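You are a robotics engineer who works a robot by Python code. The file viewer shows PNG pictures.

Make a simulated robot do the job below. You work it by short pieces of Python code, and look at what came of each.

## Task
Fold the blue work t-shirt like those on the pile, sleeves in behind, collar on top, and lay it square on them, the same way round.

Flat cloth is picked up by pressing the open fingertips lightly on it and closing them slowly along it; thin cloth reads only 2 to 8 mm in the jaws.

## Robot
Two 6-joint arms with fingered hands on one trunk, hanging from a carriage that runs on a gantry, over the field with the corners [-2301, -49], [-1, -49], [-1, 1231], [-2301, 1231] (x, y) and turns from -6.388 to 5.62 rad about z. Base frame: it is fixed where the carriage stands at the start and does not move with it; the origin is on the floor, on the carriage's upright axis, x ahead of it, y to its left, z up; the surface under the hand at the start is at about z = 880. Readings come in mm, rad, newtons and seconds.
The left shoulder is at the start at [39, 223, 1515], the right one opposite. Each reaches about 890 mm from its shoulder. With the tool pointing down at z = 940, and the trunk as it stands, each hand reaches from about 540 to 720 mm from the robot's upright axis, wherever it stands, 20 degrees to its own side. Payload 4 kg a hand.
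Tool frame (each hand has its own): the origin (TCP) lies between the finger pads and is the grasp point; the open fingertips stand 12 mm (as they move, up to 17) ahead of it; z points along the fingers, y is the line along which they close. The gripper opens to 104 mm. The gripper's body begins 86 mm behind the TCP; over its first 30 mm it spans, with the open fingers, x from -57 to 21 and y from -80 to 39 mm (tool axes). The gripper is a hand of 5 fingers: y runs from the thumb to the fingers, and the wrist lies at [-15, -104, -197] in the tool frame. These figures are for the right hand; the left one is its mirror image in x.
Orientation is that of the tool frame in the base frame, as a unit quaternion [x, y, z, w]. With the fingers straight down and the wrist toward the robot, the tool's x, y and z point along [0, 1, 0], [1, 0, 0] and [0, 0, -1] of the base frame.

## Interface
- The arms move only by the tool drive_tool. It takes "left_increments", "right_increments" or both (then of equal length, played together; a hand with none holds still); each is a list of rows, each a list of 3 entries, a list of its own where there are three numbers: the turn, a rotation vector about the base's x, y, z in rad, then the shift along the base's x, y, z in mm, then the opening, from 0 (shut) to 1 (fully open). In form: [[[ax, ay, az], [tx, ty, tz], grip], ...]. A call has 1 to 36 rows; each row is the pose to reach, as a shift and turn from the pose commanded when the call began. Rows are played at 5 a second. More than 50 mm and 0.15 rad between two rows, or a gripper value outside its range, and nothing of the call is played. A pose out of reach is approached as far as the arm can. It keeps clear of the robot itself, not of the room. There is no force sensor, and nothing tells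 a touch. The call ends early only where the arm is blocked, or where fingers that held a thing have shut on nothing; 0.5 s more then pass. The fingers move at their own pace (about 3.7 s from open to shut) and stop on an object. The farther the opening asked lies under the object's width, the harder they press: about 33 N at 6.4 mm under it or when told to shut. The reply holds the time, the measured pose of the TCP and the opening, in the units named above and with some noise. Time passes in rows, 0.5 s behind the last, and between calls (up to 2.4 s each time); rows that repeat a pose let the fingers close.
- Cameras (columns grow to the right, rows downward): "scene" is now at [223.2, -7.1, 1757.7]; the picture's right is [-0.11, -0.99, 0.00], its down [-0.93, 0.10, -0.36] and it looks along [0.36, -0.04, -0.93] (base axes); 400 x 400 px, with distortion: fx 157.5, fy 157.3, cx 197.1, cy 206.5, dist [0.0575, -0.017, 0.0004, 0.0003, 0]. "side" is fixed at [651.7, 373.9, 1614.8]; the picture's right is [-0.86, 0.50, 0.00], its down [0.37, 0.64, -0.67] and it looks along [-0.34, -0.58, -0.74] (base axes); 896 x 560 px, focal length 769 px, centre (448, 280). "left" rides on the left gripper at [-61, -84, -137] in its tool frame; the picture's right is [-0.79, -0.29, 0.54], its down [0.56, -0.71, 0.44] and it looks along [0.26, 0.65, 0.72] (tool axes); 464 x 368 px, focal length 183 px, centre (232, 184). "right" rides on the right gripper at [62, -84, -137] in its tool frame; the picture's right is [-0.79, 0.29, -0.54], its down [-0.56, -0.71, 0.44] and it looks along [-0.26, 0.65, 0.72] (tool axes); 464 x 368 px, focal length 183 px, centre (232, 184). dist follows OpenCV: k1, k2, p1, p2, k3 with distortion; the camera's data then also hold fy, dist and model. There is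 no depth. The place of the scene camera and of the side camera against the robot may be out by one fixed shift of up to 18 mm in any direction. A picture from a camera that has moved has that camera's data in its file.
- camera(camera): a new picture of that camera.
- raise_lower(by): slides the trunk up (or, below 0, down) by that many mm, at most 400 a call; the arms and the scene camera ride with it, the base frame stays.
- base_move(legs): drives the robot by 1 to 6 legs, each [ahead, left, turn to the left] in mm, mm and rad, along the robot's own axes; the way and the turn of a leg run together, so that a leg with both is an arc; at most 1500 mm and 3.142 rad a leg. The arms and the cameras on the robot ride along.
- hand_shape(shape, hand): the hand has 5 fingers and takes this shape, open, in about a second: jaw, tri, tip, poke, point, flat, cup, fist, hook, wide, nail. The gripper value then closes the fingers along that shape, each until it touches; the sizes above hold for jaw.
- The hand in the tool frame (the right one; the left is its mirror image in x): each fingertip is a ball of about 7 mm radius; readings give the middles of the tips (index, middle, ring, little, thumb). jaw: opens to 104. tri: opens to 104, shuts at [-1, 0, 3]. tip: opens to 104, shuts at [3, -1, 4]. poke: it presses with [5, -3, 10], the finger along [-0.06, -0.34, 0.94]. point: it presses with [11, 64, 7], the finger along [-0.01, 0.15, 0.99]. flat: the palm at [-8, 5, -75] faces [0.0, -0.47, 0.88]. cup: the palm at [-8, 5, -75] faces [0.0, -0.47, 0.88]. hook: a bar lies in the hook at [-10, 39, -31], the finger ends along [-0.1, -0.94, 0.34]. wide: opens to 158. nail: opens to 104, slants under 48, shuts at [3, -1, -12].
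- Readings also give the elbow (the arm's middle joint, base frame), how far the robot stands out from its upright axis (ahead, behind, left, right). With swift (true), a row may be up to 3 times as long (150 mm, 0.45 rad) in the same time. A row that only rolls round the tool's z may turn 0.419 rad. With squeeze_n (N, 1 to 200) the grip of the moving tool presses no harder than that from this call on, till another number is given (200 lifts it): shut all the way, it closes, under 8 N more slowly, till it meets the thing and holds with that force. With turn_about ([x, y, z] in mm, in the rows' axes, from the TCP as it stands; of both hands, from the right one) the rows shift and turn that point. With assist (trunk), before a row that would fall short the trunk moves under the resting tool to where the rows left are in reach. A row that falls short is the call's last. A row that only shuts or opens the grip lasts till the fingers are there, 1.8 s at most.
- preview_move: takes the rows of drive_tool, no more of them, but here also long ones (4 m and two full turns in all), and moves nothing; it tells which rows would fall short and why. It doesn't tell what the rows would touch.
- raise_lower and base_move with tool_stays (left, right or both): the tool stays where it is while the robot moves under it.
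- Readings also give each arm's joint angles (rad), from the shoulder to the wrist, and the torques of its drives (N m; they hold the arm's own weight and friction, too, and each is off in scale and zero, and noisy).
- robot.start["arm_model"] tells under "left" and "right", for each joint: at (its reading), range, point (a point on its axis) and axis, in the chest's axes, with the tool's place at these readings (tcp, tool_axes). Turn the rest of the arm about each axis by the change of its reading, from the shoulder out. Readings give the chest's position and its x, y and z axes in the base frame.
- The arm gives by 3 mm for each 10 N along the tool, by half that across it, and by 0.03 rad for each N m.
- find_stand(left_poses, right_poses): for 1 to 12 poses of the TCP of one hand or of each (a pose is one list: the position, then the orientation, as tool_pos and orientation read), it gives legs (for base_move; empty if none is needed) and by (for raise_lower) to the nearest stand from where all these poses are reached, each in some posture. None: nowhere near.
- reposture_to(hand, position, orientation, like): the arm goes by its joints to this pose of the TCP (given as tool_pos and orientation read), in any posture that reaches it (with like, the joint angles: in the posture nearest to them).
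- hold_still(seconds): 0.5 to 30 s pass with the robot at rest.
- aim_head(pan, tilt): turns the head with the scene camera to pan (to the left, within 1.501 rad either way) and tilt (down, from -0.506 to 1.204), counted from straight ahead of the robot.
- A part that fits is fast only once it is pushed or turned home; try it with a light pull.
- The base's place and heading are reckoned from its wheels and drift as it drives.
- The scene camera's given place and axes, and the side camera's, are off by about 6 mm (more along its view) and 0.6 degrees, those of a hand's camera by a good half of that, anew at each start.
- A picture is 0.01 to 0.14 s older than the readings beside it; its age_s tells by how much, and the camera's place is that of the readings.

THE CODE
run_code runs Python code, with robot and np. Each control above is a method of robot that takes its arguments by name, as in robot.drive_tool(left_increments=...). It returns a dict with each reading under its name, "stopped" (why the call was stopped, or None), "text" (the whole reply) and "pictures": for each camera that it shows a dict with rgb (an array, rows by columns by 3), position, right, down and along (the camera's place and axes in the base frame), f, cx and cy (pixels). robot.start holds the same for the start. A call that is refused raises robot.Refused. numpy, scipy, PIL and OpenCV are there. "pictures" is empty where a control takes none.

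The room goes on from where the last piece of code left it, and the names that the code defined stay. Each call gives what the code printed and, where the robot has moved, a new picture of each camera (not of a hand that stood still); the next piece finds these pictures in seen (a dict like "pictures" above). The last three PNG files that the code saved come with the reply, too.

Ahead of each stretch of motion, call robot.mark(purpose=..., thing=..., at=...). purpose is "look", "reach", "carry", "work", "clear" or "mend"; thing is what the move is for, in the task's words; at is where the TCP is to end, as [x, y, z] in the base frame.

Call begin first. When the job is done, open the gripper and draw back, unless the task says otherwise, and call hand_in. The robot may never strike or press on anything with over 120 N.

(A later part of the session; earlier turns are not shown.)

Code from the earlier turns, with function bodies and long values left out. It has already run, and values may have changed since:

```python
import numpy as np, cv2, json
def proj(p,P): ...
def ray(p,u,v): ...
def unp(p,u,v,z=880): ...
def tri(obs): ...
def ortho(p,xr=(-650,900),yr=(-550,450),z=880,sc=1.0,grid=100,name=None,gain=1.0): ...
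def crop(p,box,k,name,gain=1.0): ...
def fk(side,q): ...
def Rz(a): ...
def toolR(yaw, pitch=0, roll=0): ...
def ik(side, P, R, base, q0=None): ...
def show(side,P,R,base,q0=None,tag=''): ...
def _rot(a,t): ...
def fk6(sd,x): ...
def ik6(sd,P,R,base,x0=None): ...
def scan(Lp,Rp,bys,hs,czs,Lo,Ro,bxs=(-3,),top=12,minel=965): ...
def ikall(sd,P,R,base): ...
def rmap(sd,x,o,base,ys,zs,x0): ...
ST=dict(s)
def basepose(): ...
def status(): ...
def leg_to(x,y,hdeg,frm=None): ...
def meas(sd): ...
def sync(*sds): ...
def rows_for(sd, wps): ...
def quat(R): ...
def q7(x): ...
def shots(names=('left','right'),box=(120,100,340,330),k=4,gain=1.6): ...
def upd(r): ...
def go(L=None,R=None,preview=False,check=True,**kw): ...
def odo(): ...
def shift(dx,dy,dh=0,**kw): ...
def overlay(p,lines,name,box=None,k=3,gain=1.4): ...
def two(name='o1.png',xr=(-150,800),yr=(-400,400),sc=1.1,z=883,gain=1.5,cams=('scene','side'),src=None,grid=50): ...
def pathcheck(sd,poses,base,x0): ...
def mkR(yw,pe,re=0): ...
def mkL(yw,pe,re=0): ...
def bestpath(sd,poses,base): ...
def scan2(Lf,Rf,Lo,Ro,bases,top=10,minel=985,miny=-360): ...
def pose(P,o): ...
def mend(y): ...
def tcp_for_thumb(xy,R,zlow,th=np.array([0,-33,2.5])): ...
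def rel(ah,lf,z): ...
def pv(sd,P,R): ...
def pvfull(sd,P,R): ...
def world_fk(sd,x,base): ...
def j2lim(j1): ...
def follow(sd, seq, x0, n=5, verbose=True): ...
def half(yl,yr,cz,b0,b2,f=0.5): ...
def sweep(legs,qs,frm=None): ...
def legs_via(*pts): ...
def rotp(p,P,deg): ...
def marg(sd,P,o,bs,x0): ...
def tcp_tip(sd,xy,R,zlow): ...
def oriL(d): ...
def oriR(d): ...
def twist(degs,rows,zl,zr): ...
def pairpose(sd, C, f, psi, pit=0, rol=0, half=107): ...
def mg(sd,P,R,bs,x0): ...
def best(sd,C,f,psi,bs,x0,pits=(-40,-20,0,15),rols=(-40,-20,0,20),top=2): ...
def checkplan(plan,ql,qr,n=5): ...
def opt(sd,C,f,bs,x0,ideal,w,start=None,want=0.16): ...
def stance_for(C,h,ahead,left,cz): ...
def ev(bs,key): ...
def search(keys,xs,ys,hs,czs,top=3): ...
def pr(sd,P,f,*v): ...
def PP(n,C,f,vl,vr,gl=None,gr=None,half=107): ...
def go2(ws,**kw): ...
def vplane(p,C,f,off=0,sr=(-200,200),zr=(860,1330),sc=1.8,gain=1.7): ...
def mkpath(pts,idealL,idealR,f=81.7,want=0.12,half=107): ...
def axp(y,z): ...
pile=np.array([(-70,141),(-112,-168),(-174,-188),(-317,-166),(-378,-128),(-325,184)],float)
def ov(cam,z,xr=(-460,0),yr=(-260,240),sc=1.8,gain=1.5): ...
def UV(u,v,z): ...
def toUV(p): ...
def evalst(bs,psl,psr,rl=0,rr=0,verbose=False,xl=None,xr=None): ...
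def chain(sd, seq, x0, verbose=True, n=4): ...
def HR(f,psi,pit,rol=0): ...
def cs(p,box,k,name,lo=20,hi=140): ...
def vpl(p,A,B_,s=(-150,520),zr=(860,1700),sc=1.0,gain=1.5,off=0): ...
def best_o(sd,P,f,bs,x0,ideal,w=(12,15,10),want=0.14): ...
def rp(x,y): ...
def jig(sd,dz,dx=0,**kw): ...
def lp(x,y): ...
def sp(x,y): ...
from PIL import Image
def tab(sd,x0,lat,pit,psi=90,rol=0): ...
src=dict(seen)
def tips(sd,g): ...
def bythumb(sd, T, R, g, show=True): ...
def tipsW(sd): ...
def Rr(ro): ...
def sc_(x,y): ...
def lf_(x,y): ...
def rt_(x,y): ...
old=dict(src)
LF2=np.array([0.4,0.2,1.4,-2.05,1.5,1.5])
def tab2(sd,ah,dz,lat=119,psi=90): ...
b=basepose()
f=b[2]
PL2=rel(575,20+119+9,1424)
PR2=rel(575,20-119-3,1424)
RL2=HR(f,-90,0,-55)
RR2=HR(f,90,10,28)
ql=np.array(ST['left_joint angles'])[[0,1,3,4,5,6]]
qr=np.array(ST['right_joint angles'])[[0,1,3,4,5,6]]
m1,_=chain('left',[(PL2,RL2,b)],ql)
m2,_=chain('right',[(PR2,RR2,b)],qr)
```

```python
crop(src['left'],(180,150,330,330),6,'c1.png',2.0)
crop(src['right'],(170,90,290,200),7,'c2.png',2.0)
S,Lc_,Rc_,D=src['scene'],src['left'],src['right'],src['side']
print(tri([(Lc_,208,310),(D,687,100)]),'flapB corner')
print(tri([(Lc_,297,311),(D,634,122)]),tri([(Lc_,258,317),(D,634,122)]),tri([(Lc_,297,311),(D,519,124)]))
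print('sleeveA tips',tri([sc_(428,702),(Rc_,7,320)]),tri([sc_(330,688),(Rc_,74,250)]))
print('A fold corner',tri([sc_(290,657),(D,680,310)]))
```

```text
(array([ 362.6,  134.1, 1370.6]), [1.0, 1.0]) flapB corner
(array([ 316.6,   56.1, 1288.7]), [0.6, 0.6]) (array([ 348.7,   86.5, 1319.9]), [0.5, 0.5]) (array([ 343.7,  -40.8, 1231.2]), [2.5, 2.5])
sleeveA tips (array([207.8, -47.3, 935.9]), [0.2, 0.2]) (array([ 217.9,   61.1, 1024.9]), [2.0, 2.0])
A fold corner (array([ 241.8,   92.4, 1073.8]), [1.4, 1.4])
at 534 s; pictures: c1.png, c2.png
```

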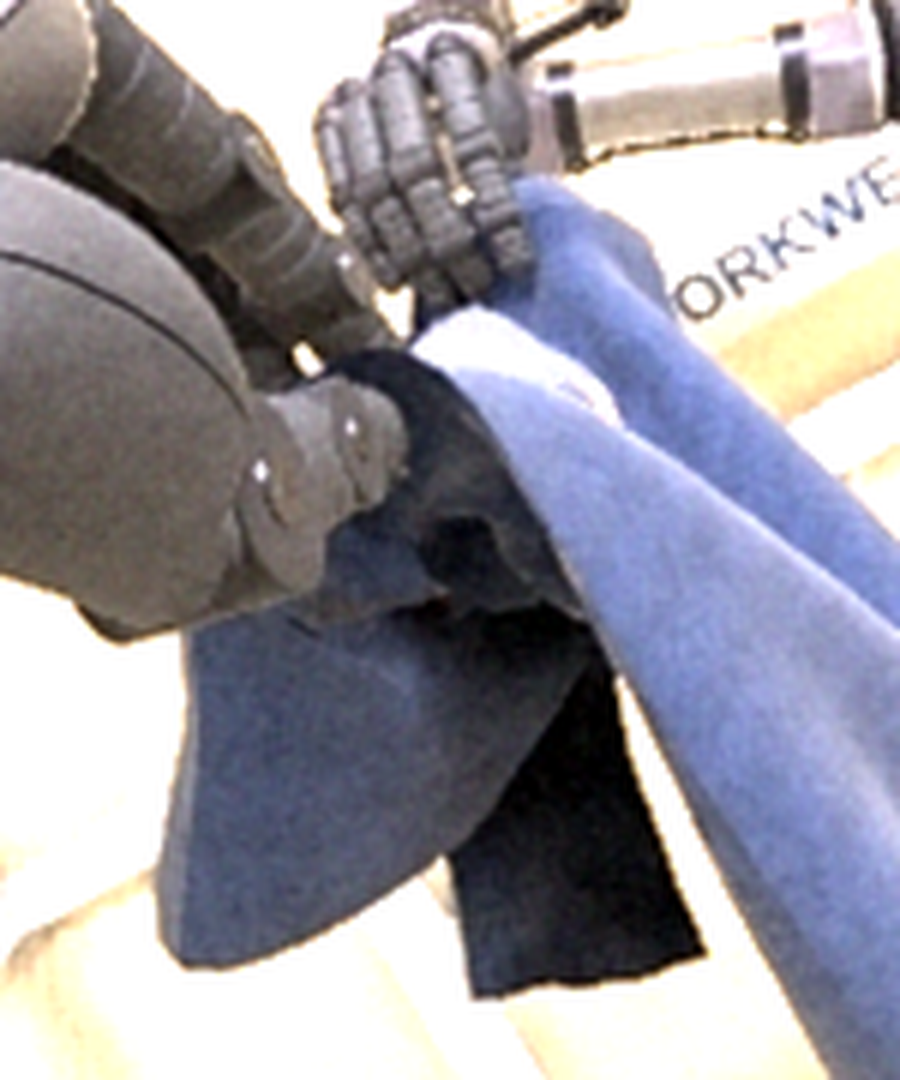

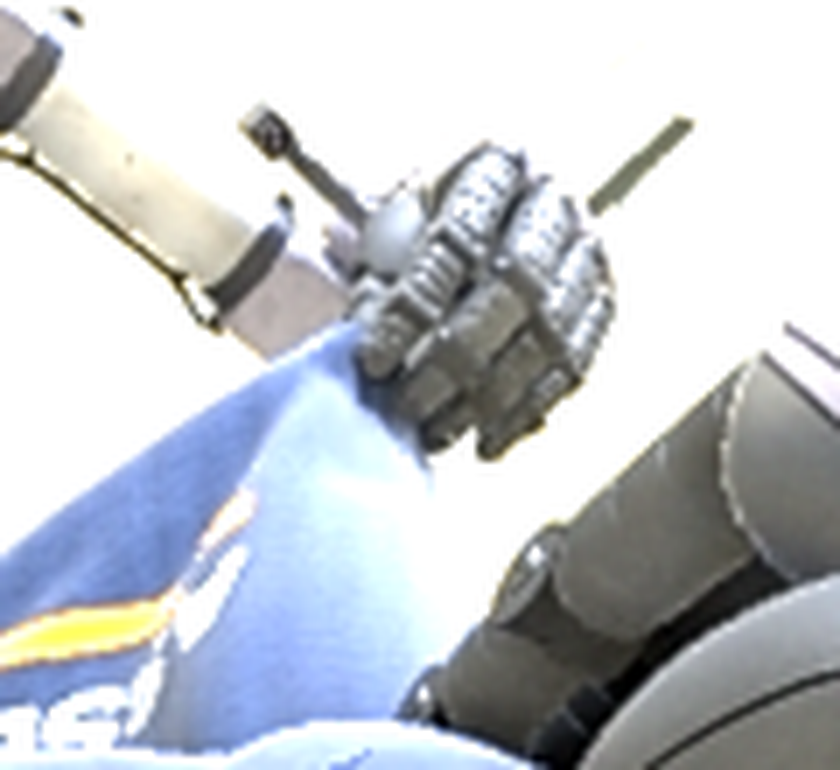

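```python
Image.fromarray(np.hstack([ov('scene',912),ov('side',912)])).save('o1.png')
print([np.round(toUV(np.r_[p,0]),0) for p in pile])
bd=UV(-690,32,0);B3=(bd[0],bd[1],-8.5,1527)
ql=np.array(ST['left_joint angles'])[[0,1,3,4,5,6]];qr=np.array(ST['right_joint angles'])[[0,1,3,4,5,6]]
for sd,x0,s,v,pit,ro in (('left',ql,1,-116,0,55),('right',qr,-1,134,10,28)):
    chain(sd,[(UV(u,v,z),HR(-8.5,-s*90,pit,-s*ro),B3) for u,z in ((-115,1334),(-230,1245),(-370,1175),(-230,1090))],x0)
```

```text
[array([ -90, -129]), array([-86, 183]), array([-144,  212]), array([-289,  211]), array([-355,  182]), array([-349, -134])]
l [ -97.  132. 1334.] [-687.   70.   -8. 1527.] m 0.27 [ 0.76  0.26  0.88 -1.34  1.73  1.65] elb [-354.  335. 1305.] miny 294
l [-210.  149. 1245.] [-687.   70.   -8. 1527.] m 0.30 [ 0.32  0.32  1.29 -1.23  1.66  1.62] elb [-470.  372. 1226.] miny 311
l [-349.  169. 1175.] [-687.   70.   -8. 1527.] m 0.37 [-0.14  0.4   1.58 -1.14  1.57  1.44] elb [-610.  420. 1209.] miny 331
l [-210.  149. 1090.] [-687.   70.   -8. 1527.] m 0.23 [ 0.38  0.24  0.7  -1.38  1.77  1.1 ] elb [-453.  345. 1228.] miny 311
r [-134. -116. 1334.] [-687.   70.   -8. 1527.] m 0.33 [ 0.74  0.2   1.28 -1.83  1.68  1.86] elb [-444. -260. 1298.] miny -295
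r [-247.  -99. 1245.] [-687.   70.   -8. 1527.] m 0.34 [ 0.31  0.27  1.68 -1.75  1.58  1.85] elb [-566. -266. 1220.] miny -286
r [-386.  -78. 1175.] [-687.   70.   -8. 1527.] m 0.46 [-0.18  0.38  2.   -1.67  1.38  1.73] elb [-728. -279. 1208.] miny -289
r [-247.  -99. 1090.] [-687.   70.   -8. 1527.] m 0.55 [ 0.18  0.2   1.34 -1.79  1.46  1.41] elb [-602. -238. 1201.] miny -278
at 534 s; pictures: o1.png
```

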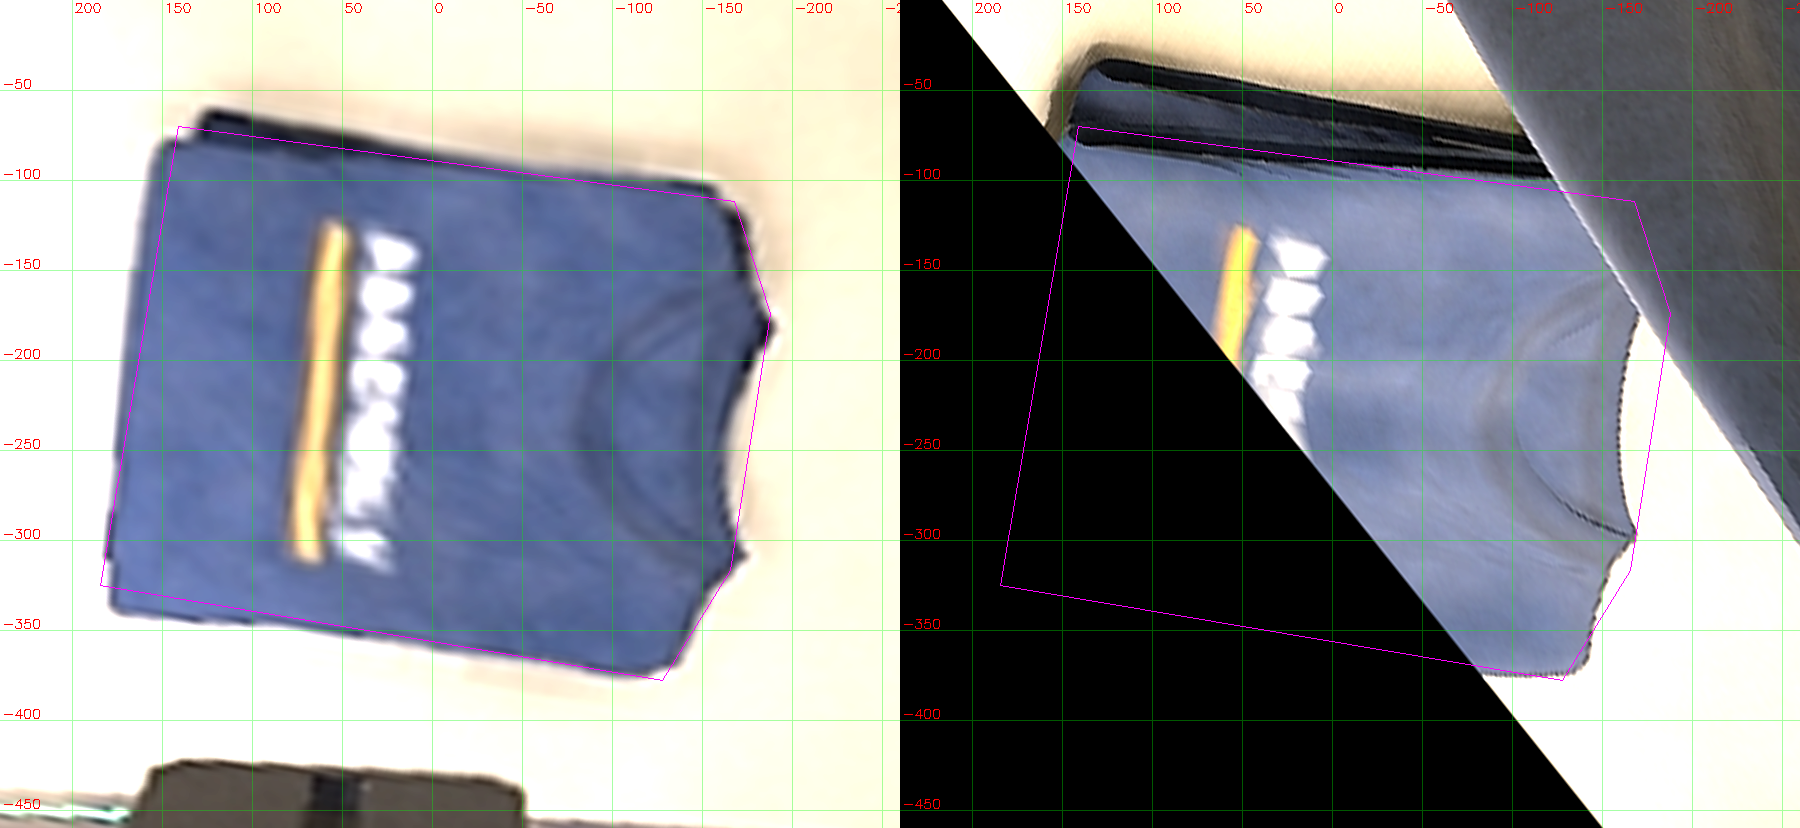

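```python
F2=-7.0;C2=np.array(UV(-220,25,0)[:2]);e1=np.array([np.cos(np.radians(F2)),np.sin(np.radians(F2))]);e2=np.array([e1[1],-e1[0]])
def U2(u,v,z): p=C2+(u+220)*e1+(v-25)*e2;return [float(p[0]),float(p[1]),float(z)]
def toU2(p): d=np.array(p[:2])-C2;return np.round([d@e1-220,d@e2+25]+list(p[2:]),0)
pile=[(-76,150),(-104,-160),(-180,-185),(-308,-170),(-374,-128),(-338,179)]
print([toU2(p) for p in pile])
bd=U2(-692,24,0);print(bd)
lg=legs_via((bd[0],bd[1],F2));print(lg,sweep(lg,{'left':ql,'right':qr}))
robot.mark(purpose='carry',thing='blue work t-shirt',at=U2(-115,1,1334))
r=upd(robot.raise_lower(by=-88));print(r['stopped'])
r=upd(robot.base_move(legs=lg));print(r['stopped']);sync();status()
print(toU2(ST['left_tool_pos']),toU2(ST['right_tool_pos']))
for c in ('scene','side','left','right'): src[c]=robot.camera(camera=c)['pictures'][c]
crop(src['scene'],(110,80,290,330),5,'c1.png',1.4);crop(src['side'],(600,0,896,380),3,'c2.png',2)
```

```text
[array([ -93., -134.]), array([-83., 177.]), array([-156.,  211.]), array([-284.,  212.]), array([-355.,  178.]), array([-357., -131.])]
[-689.6386394491608, 66.30755010333735, 0.0]
[[-409.20952159380914, 21.286315914029824, -0.06317304763960307]] [(-690, 66, np.float64(-7.0), 'miny', -380, 'maxx', 379)]
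None
None
left [-99.9, 143.1, 1336.3] open 1.6 q [ 0.759  0.255  0.869 -1.337  1.735  1.648] elbow [-363.0, 339.0, 1309.0] tq [19.28  1.44  7.71  1.11  0.05  0.05]
right [-130.9, -105.8, 1337.1] open 3.2 q [ 0.738  0.202  1.29  -1.826  1.676  1.861] elbow [-437.0, -259.0, 1300.0] tq [26.24  2.46  4.99  1.89 -0.38  0.  ]
base [-690.5, 65.1, -0.12] chest [-689.1, 66.1, 1529.3] t 539.0
[-116. -124. 1336.] [-116.  127. 1337.]
at 540 s; pictures: scene, right, left, side, c1.png, c2.png
```

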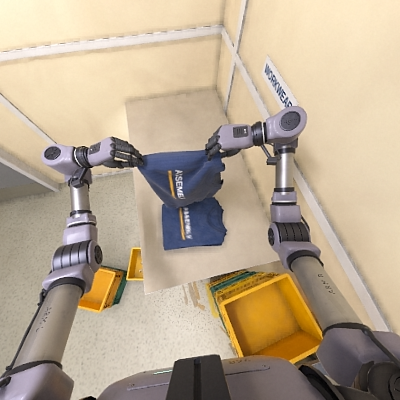

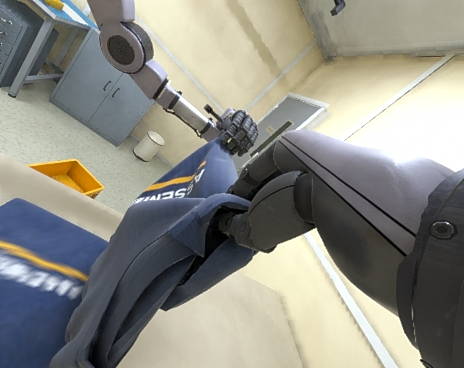

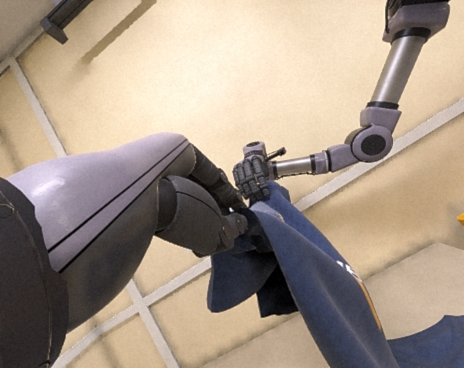

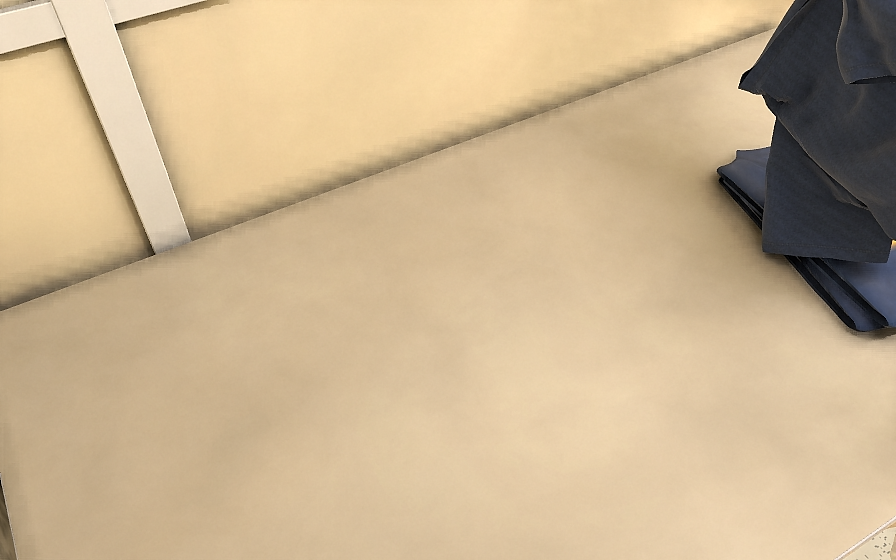

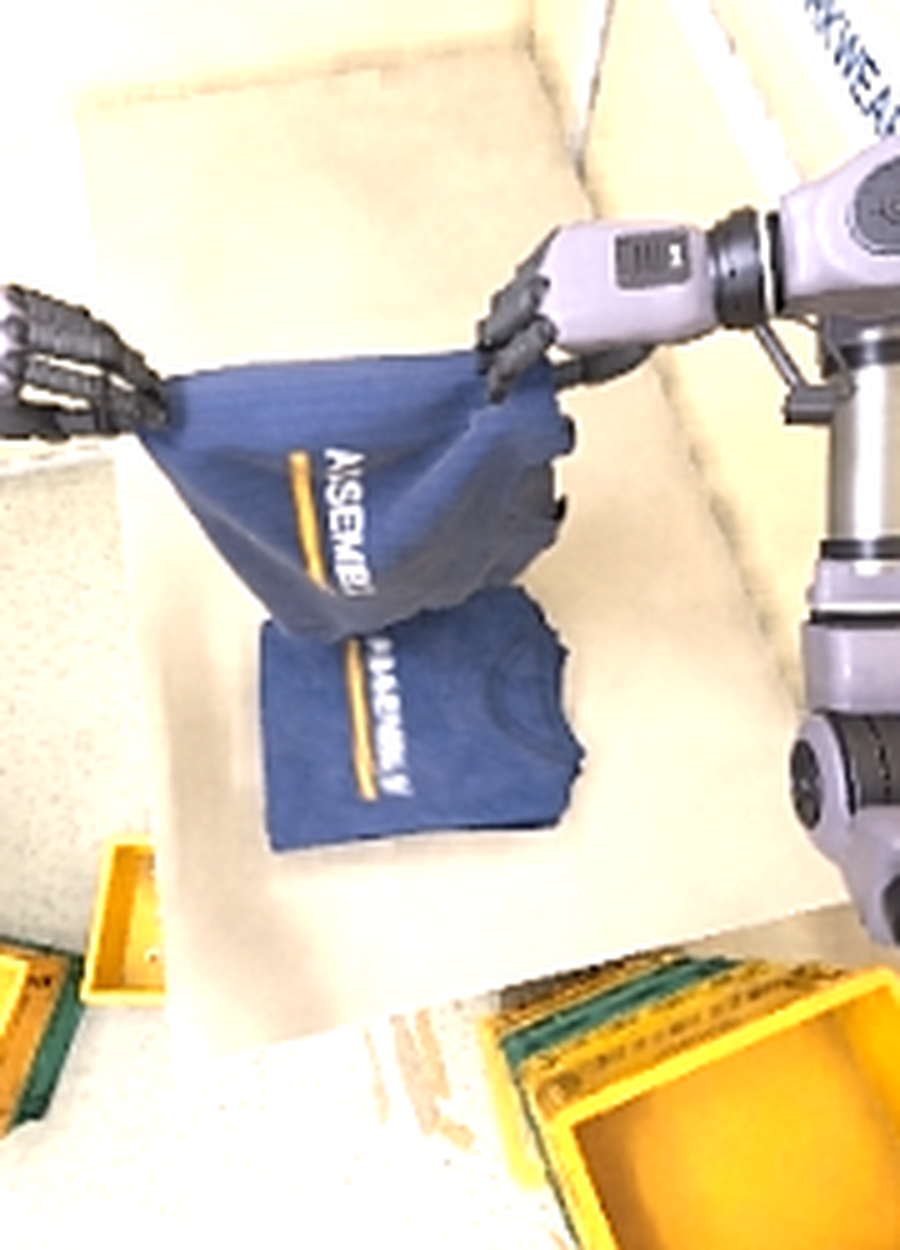

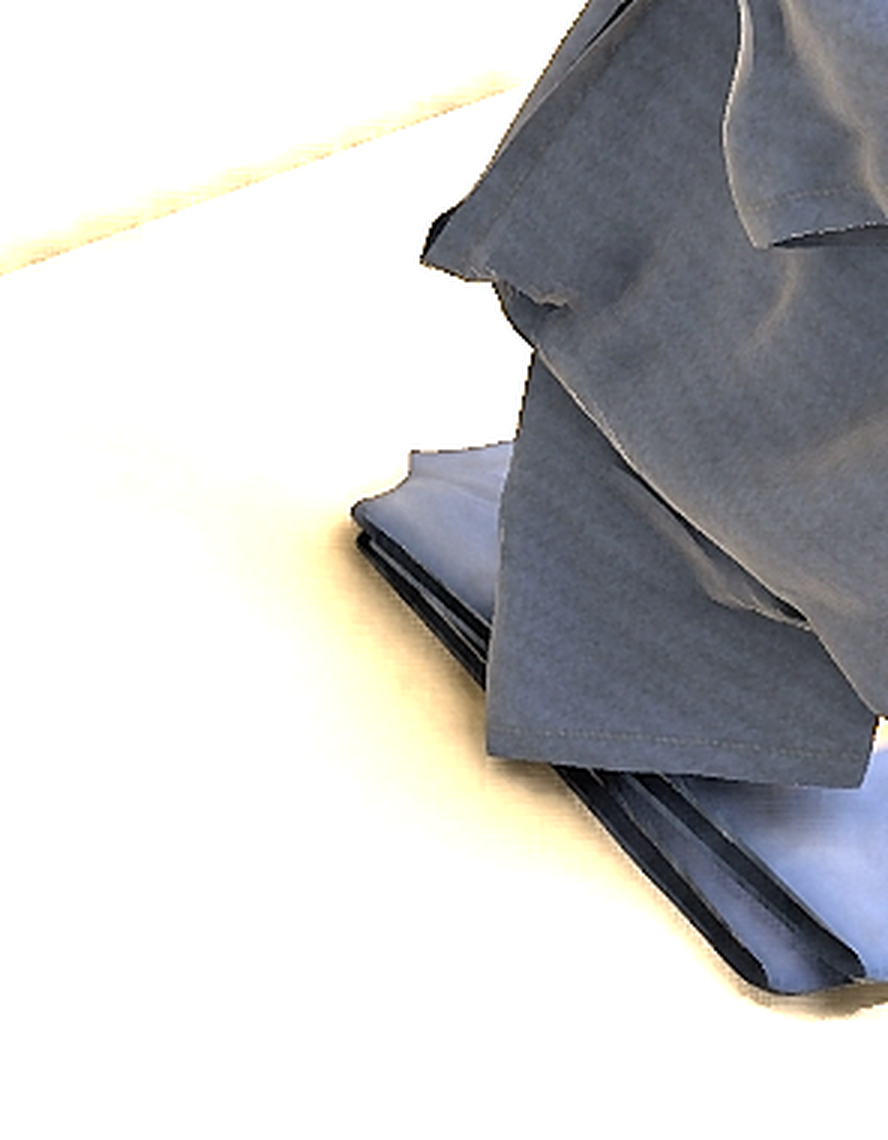

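```python
print('tip',toU2(unp(src['side'],762,252,905)),toU2(unp(src['side'],887,262,925)))
RL2=HR(F2,-90,0,-55);RR2=HR(F2,90,10,28)
def pr(n,u,z,vl=-124,vr=126,RL=None,RR=None,dl=0,dr=0): return (n,U2(u,vl,z+dl),RL2 if RL is None else RL,0),(n,U2(u,vr,z+dr),RR2 if RR is None else RR,0)
robot.mark(purpose='work',thing='blue work t-shirt',at=U2(-285,1,1262))
r=go2([pr(1,-126,1332),pr(5,-210,1297),pr(8,-276,1267),pr(9,-285,1262)]);status()
for c in ('scene','side','left','right'): src[c]=robot.camera(camera=c)['pictures'][c]
crop(src['scene'],(110,110,290,330),5,'c1.png',1.4);crop(src['side'],(680,0,896,350),3,'c2.png',2)
```

```text
tip [-39.  29. 905.] [-151.  -59.  925.]
left cmd [-267.6  163.6 1262. ] meas-cmd [1.3 0.1 1. ] rot err [-0.002 -0.002 -0.003] open 1.6
right cmd [-298.1  -84.5 1262. ] meas-cmd [-0.3 -0.1  0.2] rot err [-0.    -0.001 -0.004] open 3.2
left [-266.3, 163.7, 1263.0] open 1.6 q [ 0.164  0.379  1.525 -1.155  1.587  1.689] elbow [-526.0, 399.0, 1219.0] tq [10.15  4.87  7.69  1.21 -0.05  0.07]
right [-298.4, -84.6, 1262.2] open 3.2 q [ 0.19   0.339  1.897 -1.693  1.545  1.965] elbow [-600.0, -285.0, 1216.0] tq [14.15  5.19  4.8   1.79 -0.57 -0.1 ]
base [-691.0, 65.2, -0.12] chest [-689.5, 66.2, 1529.3] t 543.2
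at 544 s; pictures: scene, right, left, side, c1.png, c2.png
```

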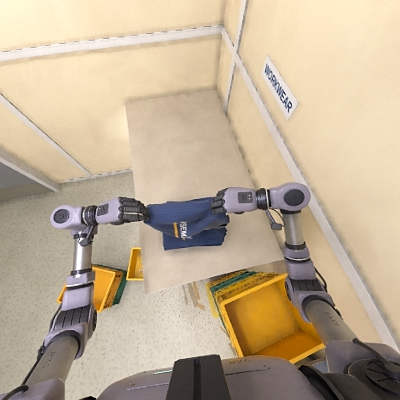

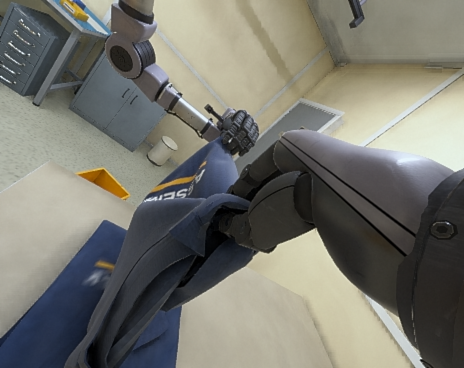

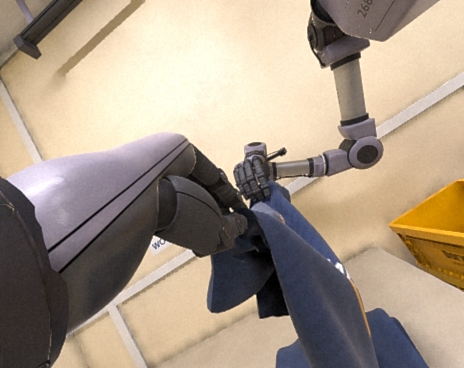

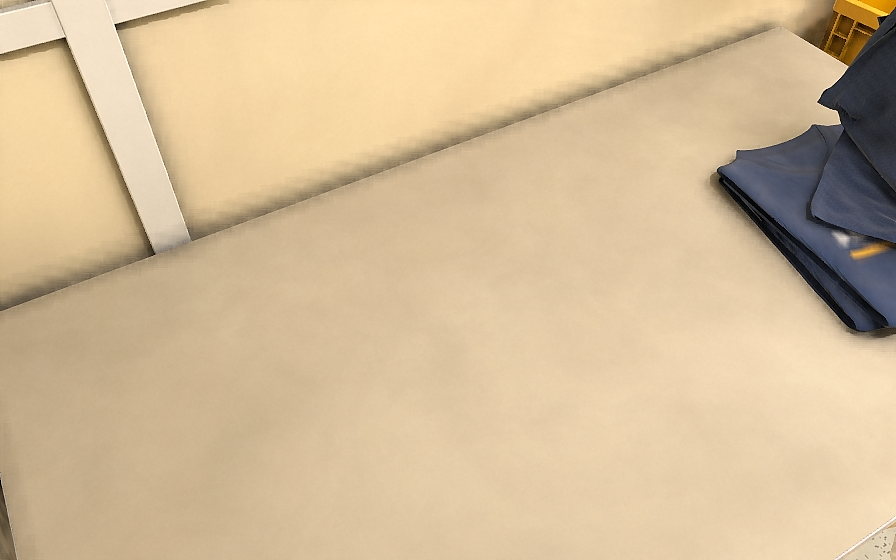

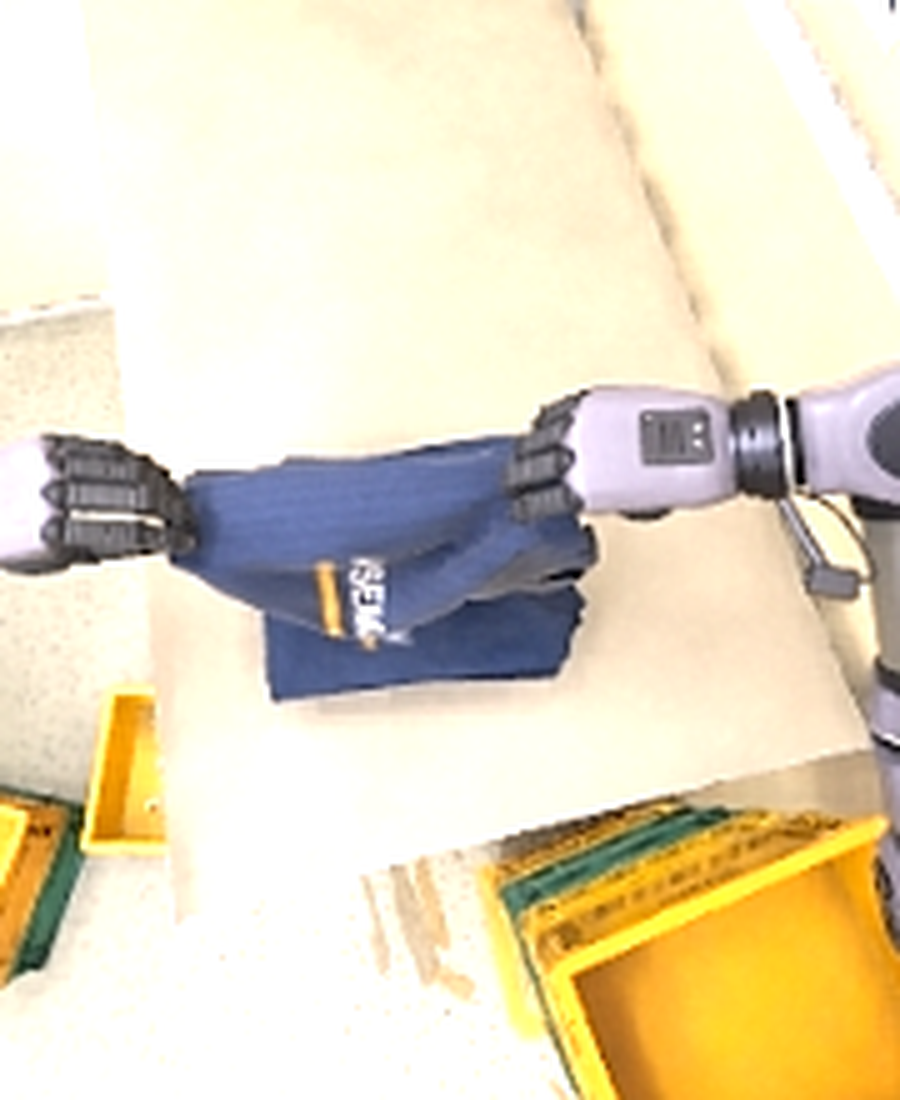

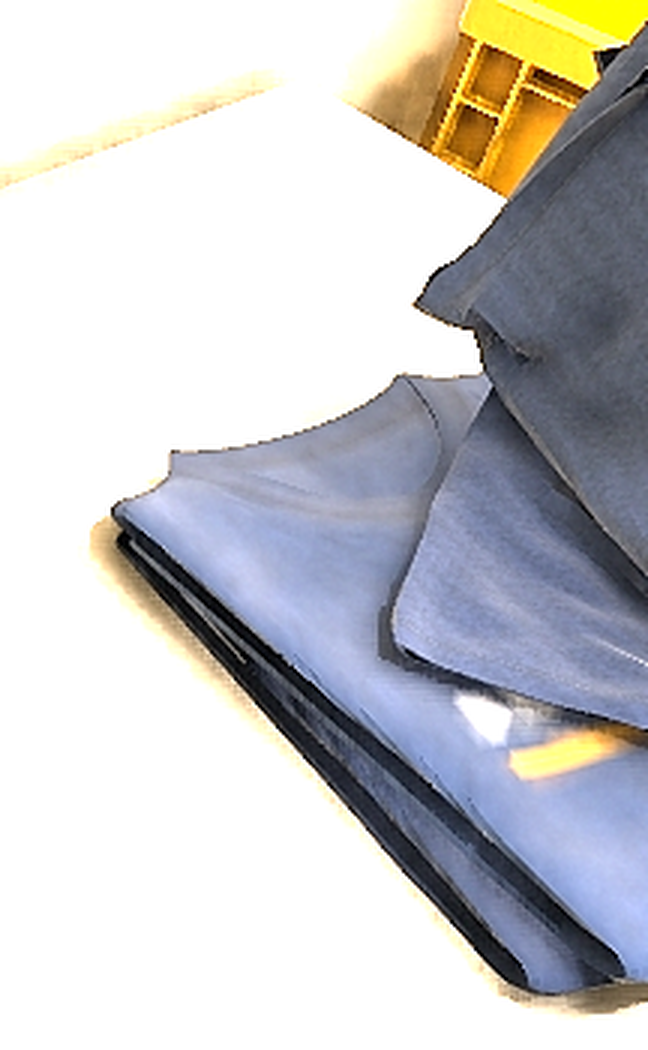

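```python
D=src['side']
print('tip',toU2(unp(D,812,216,920)),toU2(unp(D,895,242,920)))
for z in (920,940,960,980): print(z,'hem corner',toU2(unp(D,818,101,z)),'edge',toU2(unp(D,842,128,z)),toU2(unp(D,895,195,z)))
crop(src['right'],(0,170,270,368),4,'c1.png',2.2);crop(src['left'],(190,170,464,368),4,'c2.png',1.9)
def ouv(p,z,ur=(-450,0),vr=(-220,280),sc=1.7,gain=1.7,grid=50):
    us=np.arange(ur[1],ur[0],-1/sc);vs=np.arange(vr[0],vr[1],1/sc);U,V=np.meshgrid(us,vs,indexing='ij')
    P=np.stack([C2[0]+(U+220)*e1[0]+(V-25)*e2[0],C2[1]+(U+220)*e1[1]+(V-25)*e2[1],np.full_like(U,z)],-1)
    uv=np.nan_to_num(proj(p,P),nan=-10).astype(np.float32)
    im=np.clip(cv2.remap(p['rgb'],uv[...,0]-.5,uv[...,1]-.5,cv2.INTER_CUBIC).astype(float)*gain,0,255).astype(np.uint8).copy();o=im.copy()
    for u in range(int(np.ceil(ur[0]/grid))*grid,ur[1],grid): cv2.line(o,(0,int((ur[1]-u)*sc)),(im.shape[1],int((ur[1]-u)*sc)),(0,255,0),1)
    for v in range(int(np.ceil(vr[0]/grid))*grid,vr[1],grid): cv2.line(o,(int((v-vr[0])*sc),0),(int((v-vr[0])*sc),im.shape[0]),(0,255,0),1)
    im=cv2.addWeighted(o,.3,im,.7,0)
    for u in range(int(np.ceil(ur[0]/grid))*grid,ur[1],grid): cv2.putText(im,str(u),(2,int((ur[1]-u)*sc)-2),0,0.45,(255,0,0),1)
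    for v in range(int(np.ceil(vr[0]/grid))*grid,vr[1],grid): cv2.putText(im,str(v),(int((v-vr[0])*sc)+2,12),0,0.45,(255,0,0),1)
    cv2.polylines(im,[np.array([[(toU2(q)[1]-vr[0])*sc,(ur[1]-toU2(q)[0])*sc] for q in pile]).astype(np.int32)],True,(255,0,255),1)
    return im
Image.fromarray(np.hstack([ouv(src[c],912) for c in ('scene','right')])).save('o1.png')
```

```text
tip [-128.   46.  920.] [-192.  -33.  920.]
920 hem corner [-312.  247.  920.] edge [-298.  179.  920.] [-259.   35.  920.]
940 hem corner [-286.  227.  940.] edge [-272.  161.  940.] [-234.   21.  940.]
960 hem corner [-260.  207.  960.] edge [-246.  143.  960.] [-209.    7.  960.]
980 hem corner [-233.  187.  980.] edge [-220.  125.  980.] [-185.   -6.  980.]
at 544 s; pictures: c1.png, c2.png, o1.png
```

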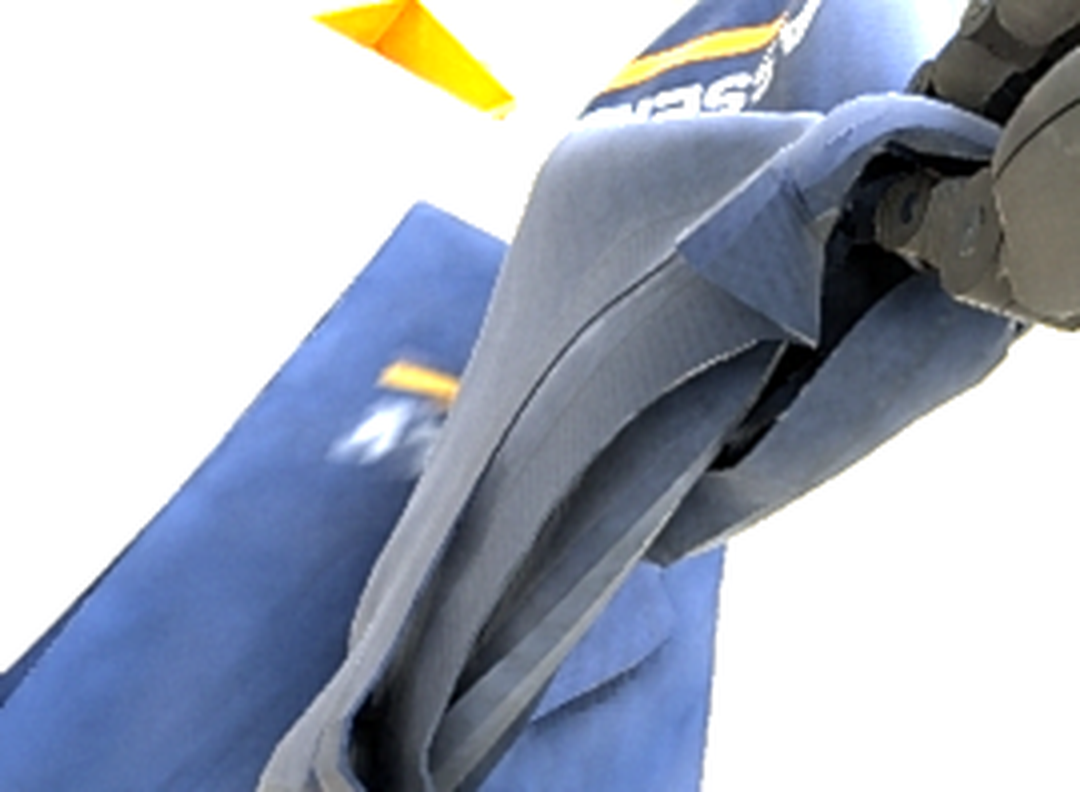

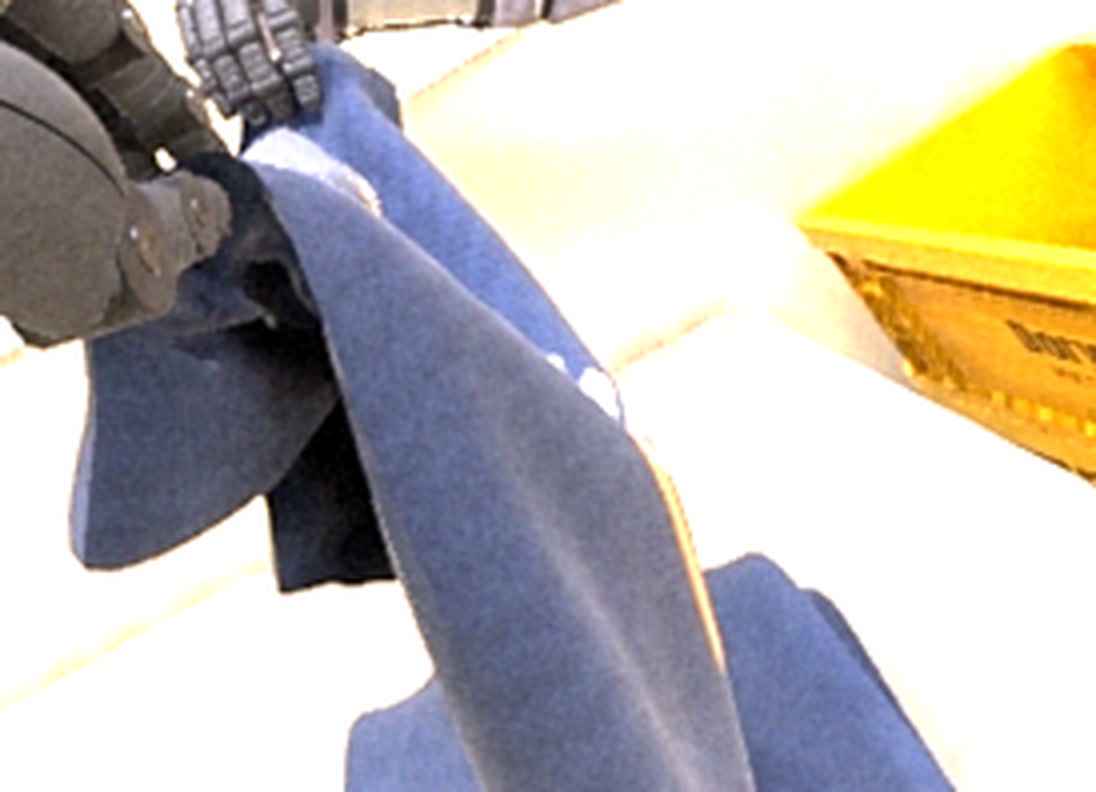

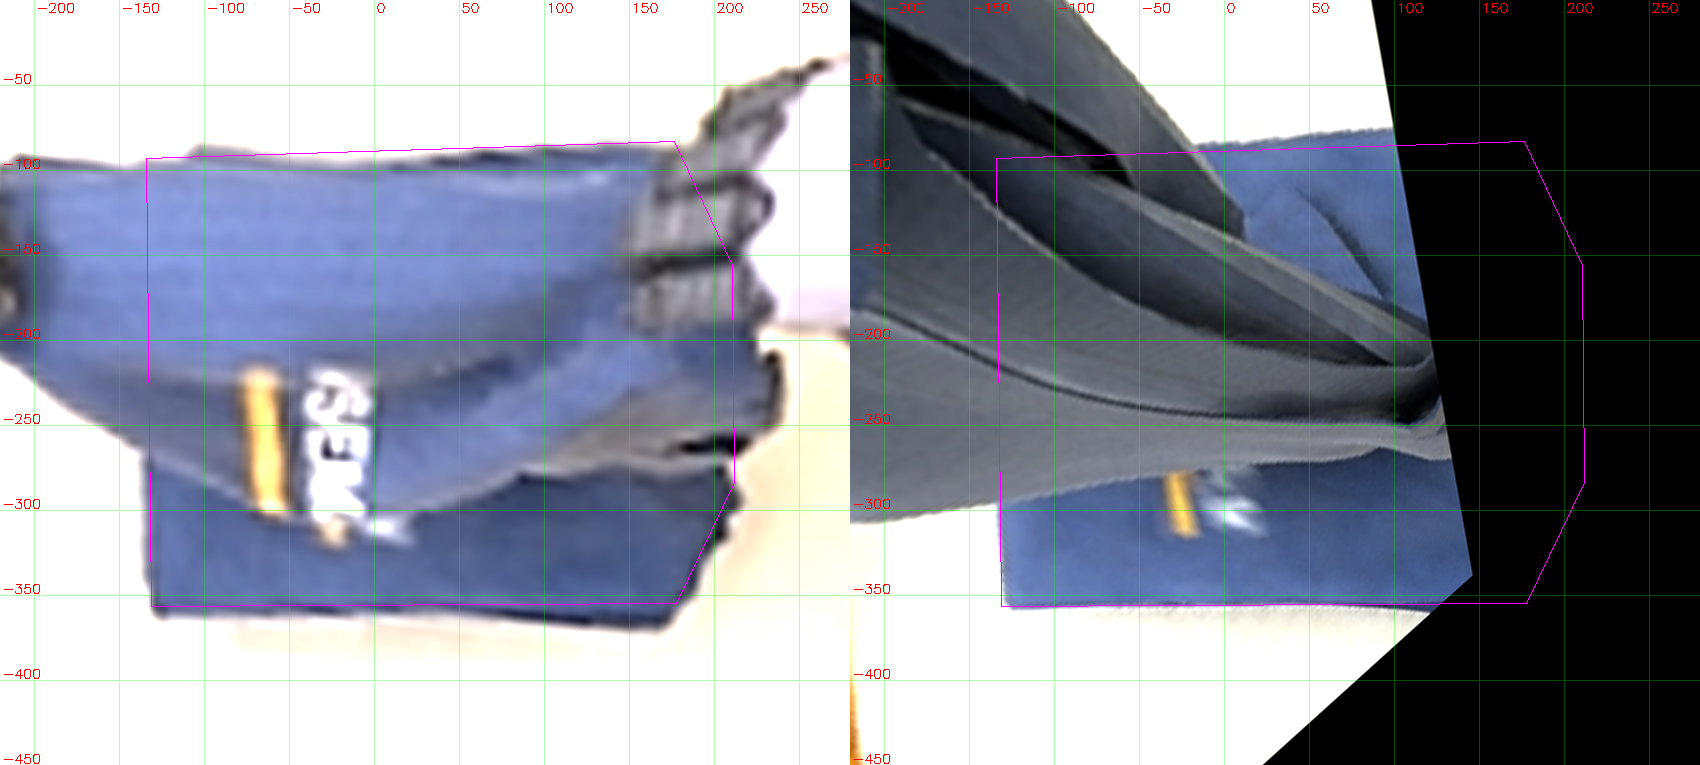

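```python
b=basepose();ql=np.array(ST['left_joint angles'])[[0,1,3,4,5,6]];qr=np.array(ST['right_joint angles'])[[0,1,3,4,5,6]]
bd=U2(-535,24,0);B5a=(b[0],b[1],b[2],1445);B5=(bd[0],bd[1],F2,1445)
path=[(-285,1262,b,(0,55),(10,28)),(-372,1172,b,(0,55),(10,28)),(-378,1122,b,(0,55),(5,28)),(-330,1075,b,(0,52),(0,28)),(-258,1028,b,(0,48),(0,28)),(-258,1028,B5a,(0,48),(0,28)),(-258,1028,B5,(0,48),(0,28)),(-185,985,B5,(-12,50),(-10,28)),(-108,948,B5,(-8,45),(-8,28))]
for sd,x0,s,v,k in (('left',ql,1,-124,3),('right',qr,-1,126,4)):
    chain(sd,[(U2(w[0],v,w[1]),HR(F2,-s*90,w[k][0],-s*w[k][1]),w[2]) for w in path],x0)
```

```text
l [-268.  164. 1262.] [-690.   66.   -7. 1529.] m 0.42 [ 0.16  0.38  1.53 -1.16  1.58  1.69] elb [-528.  400. 1218.] miny 327
l [-354.  174. 1172.] [-690.   66.   -7. 1529.] m 0.43 [-0.14  0.39  1.57 -1.14  1.58  1.43] elb [-622.  415. 1210.] miny 337
l [-360.  175. 1122.] [-690.   66.   -7. 1529.] m 0.37 [-0.14  0.35  1.41 -1.19  1.64  1.28] elb [-624.  401. 1205.] miny 338
l [-312.  169. 1075.] [-690.   66.   -7. 1529.] m 0.32 [ 0.04  0.29  1.12 -1.32  1.69  1.17] elb [-569.  376. 1201.] miny 330
l [-241.  160. 1028.] [-690.   66.   -7. 1529.] m 0.29 [ 0.34  0.24  0.63 -1.5   1.72  0.97] elb [-475.  347. 1224.] miny 318
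l [-241.  160. 1028.] [-690.   66.   -7. 1445.] m 0.30 [ 0.23  0.28  1.05 -1.41  1.69  1.3 ] elb [-506.  365. 1131.] miny 318
l [-241.  160. 1028.] [-534.   47.   -7. 1445.] m 0.35 [-0.27  0.4   1.57 -1.25  1.55  1.3 ] elb [-505.  404. 1132.] miny 318
l [-168.  151.  985.] [-534.   47.   -7. 1445.] m 0.16 [ 0.13  0.27  1.01 -1.45  1.85  1.26] elb [-383.  347. 1120.] miny 302
l [-92. 142. 948.] [-534.   47.   -7. 1445.] m 0.17 [ 0.39  0.24  0.6  -1.61  1.79  1.06] elb [-302.  326. 1148.] miny 292
r [-298.  -85. 1262.] [-690.   66.   -7. 1529.] m 0.46 [ 0.19  0.34  1.89 -1.69  1.55  1.96] elb [-599. -284. 1216.] miny -295
r [-384.  -74. 1172.] [-690.   66.   -7. 1529.] m 0.50 [-0.19  0.38  1.99 -1.68  1.38  1.71] elb [-723. -283. 1210.] miny -290
r [-390.  -73. 1122.] [-690.   66.   -7. 1529.] m 0.56 [-0.19  0.32  1.83 -1.7   1.45  1.61] elb [-723. -263. 1203.] miny -275
r [-343.  -79. 1075.] [-690.   66.   -7. 1529.] m 0.46 [-0.01  0.23  1.51 -1.77  1.55  1.5 ] elb [-660. -242. 1194.] miny -264
r [-271.  -88. 1028.] [-690.   66.   -7. 1529.] m 0.45 [ 0.21  0.18  1.09 -1.83  1.54  1.31] elb [-583. -232. 1205.] miny -273
r [-271.  -88. 1028.] [-690.   66.   -7. 1445.] m 0.40 [ 0.21  0.21  1.37 -1.8   1.61  1.57] elb [-587. -244. 1122.] miny -273
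r [-271.  -88. 1028.] [-534.   47.   -7. 1445.] m 0.41 [-0.26  0.32  1.85 -1.7   1.5   1.62] elb [-588. -280. 1121.] miny -292
r [-199.  -97.  985.] [-534.   47.   -7. 1445.] m 0.31 [ 0.05  0.21  1.41 -1.81  1.7   1.57] elb [-482. -256. 1111.] miny -283
r [-122. -106.  948.] [-534.   47.   -7. 1445.] m 0.32 [ 0.28  0.17  1.01 -1.88  1.65  1.37] elb [-405. -251. 1128.] miny -292
at 544 s; pictures: none, as the robot has not moved
```

```python
robot.mark(purpose='work',thing='blue work t-shirt',at=U2(-378,1,1125))
RR2=HR(F2,90,5,28)
r=go2([pr(1,-292,1256),pr(5,-350,1200),pr(8,-374,1160),pr(11,-378,1125)]);status()
def look():
    for c in ('scene','side','left','right'): src[c]=robot.camera(camera=c)['pictures'][c]
look()
crop(src['scene'],(110,150,290,300),6,'c1.png',1.5);crop(src['side'],(680,0,896,350),3,'c2.png',2)
Image.fromarray(np.clip(np.hstack([src['left']['rgb'],src['right']['rgb']])*1.7,0,255).astype(np.uint8)).resize((1856,736),Image.LANCZOS).save('h.png')
```

```text
left cmd [-359.9  174.9 1125. ] meas-cmd [ 0.5 -0.   0.5] rot err [-0.002 -0.003 -0.   ] open 1.6
right cmd [-390.4  -73.2 1125. ] meas-cmd [-0.8  0.3 -0.5] rot err [ 0.001  0.    -0.001] open 3.2
left [-359.4, 174.9, 1125.5] open 1.6 q [-0.14   0.349  1.422 -1.19   1.635  1.29 ] elbow [-624.0, 402.0, 1205.0] tq [5.41 2.98 7.95 1.05 0.3  0.05]
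right [-391.2, -72.9, 1124.5] open 3.2 q [-0.195  0.319  1.841 -1.702  1.45   1.611] elbow [-723.0, -263.0, 1203.0] tq [ 7.88  4.79  5.32  1.93  0.01 -0.05]
base [-691.0, 65.2, -0.12] chest [-689.5, 66.2, 1529.3] t 546.8
at 547 s; pictures: scene, right, left, side, c1.png, c2.png, h.png
```

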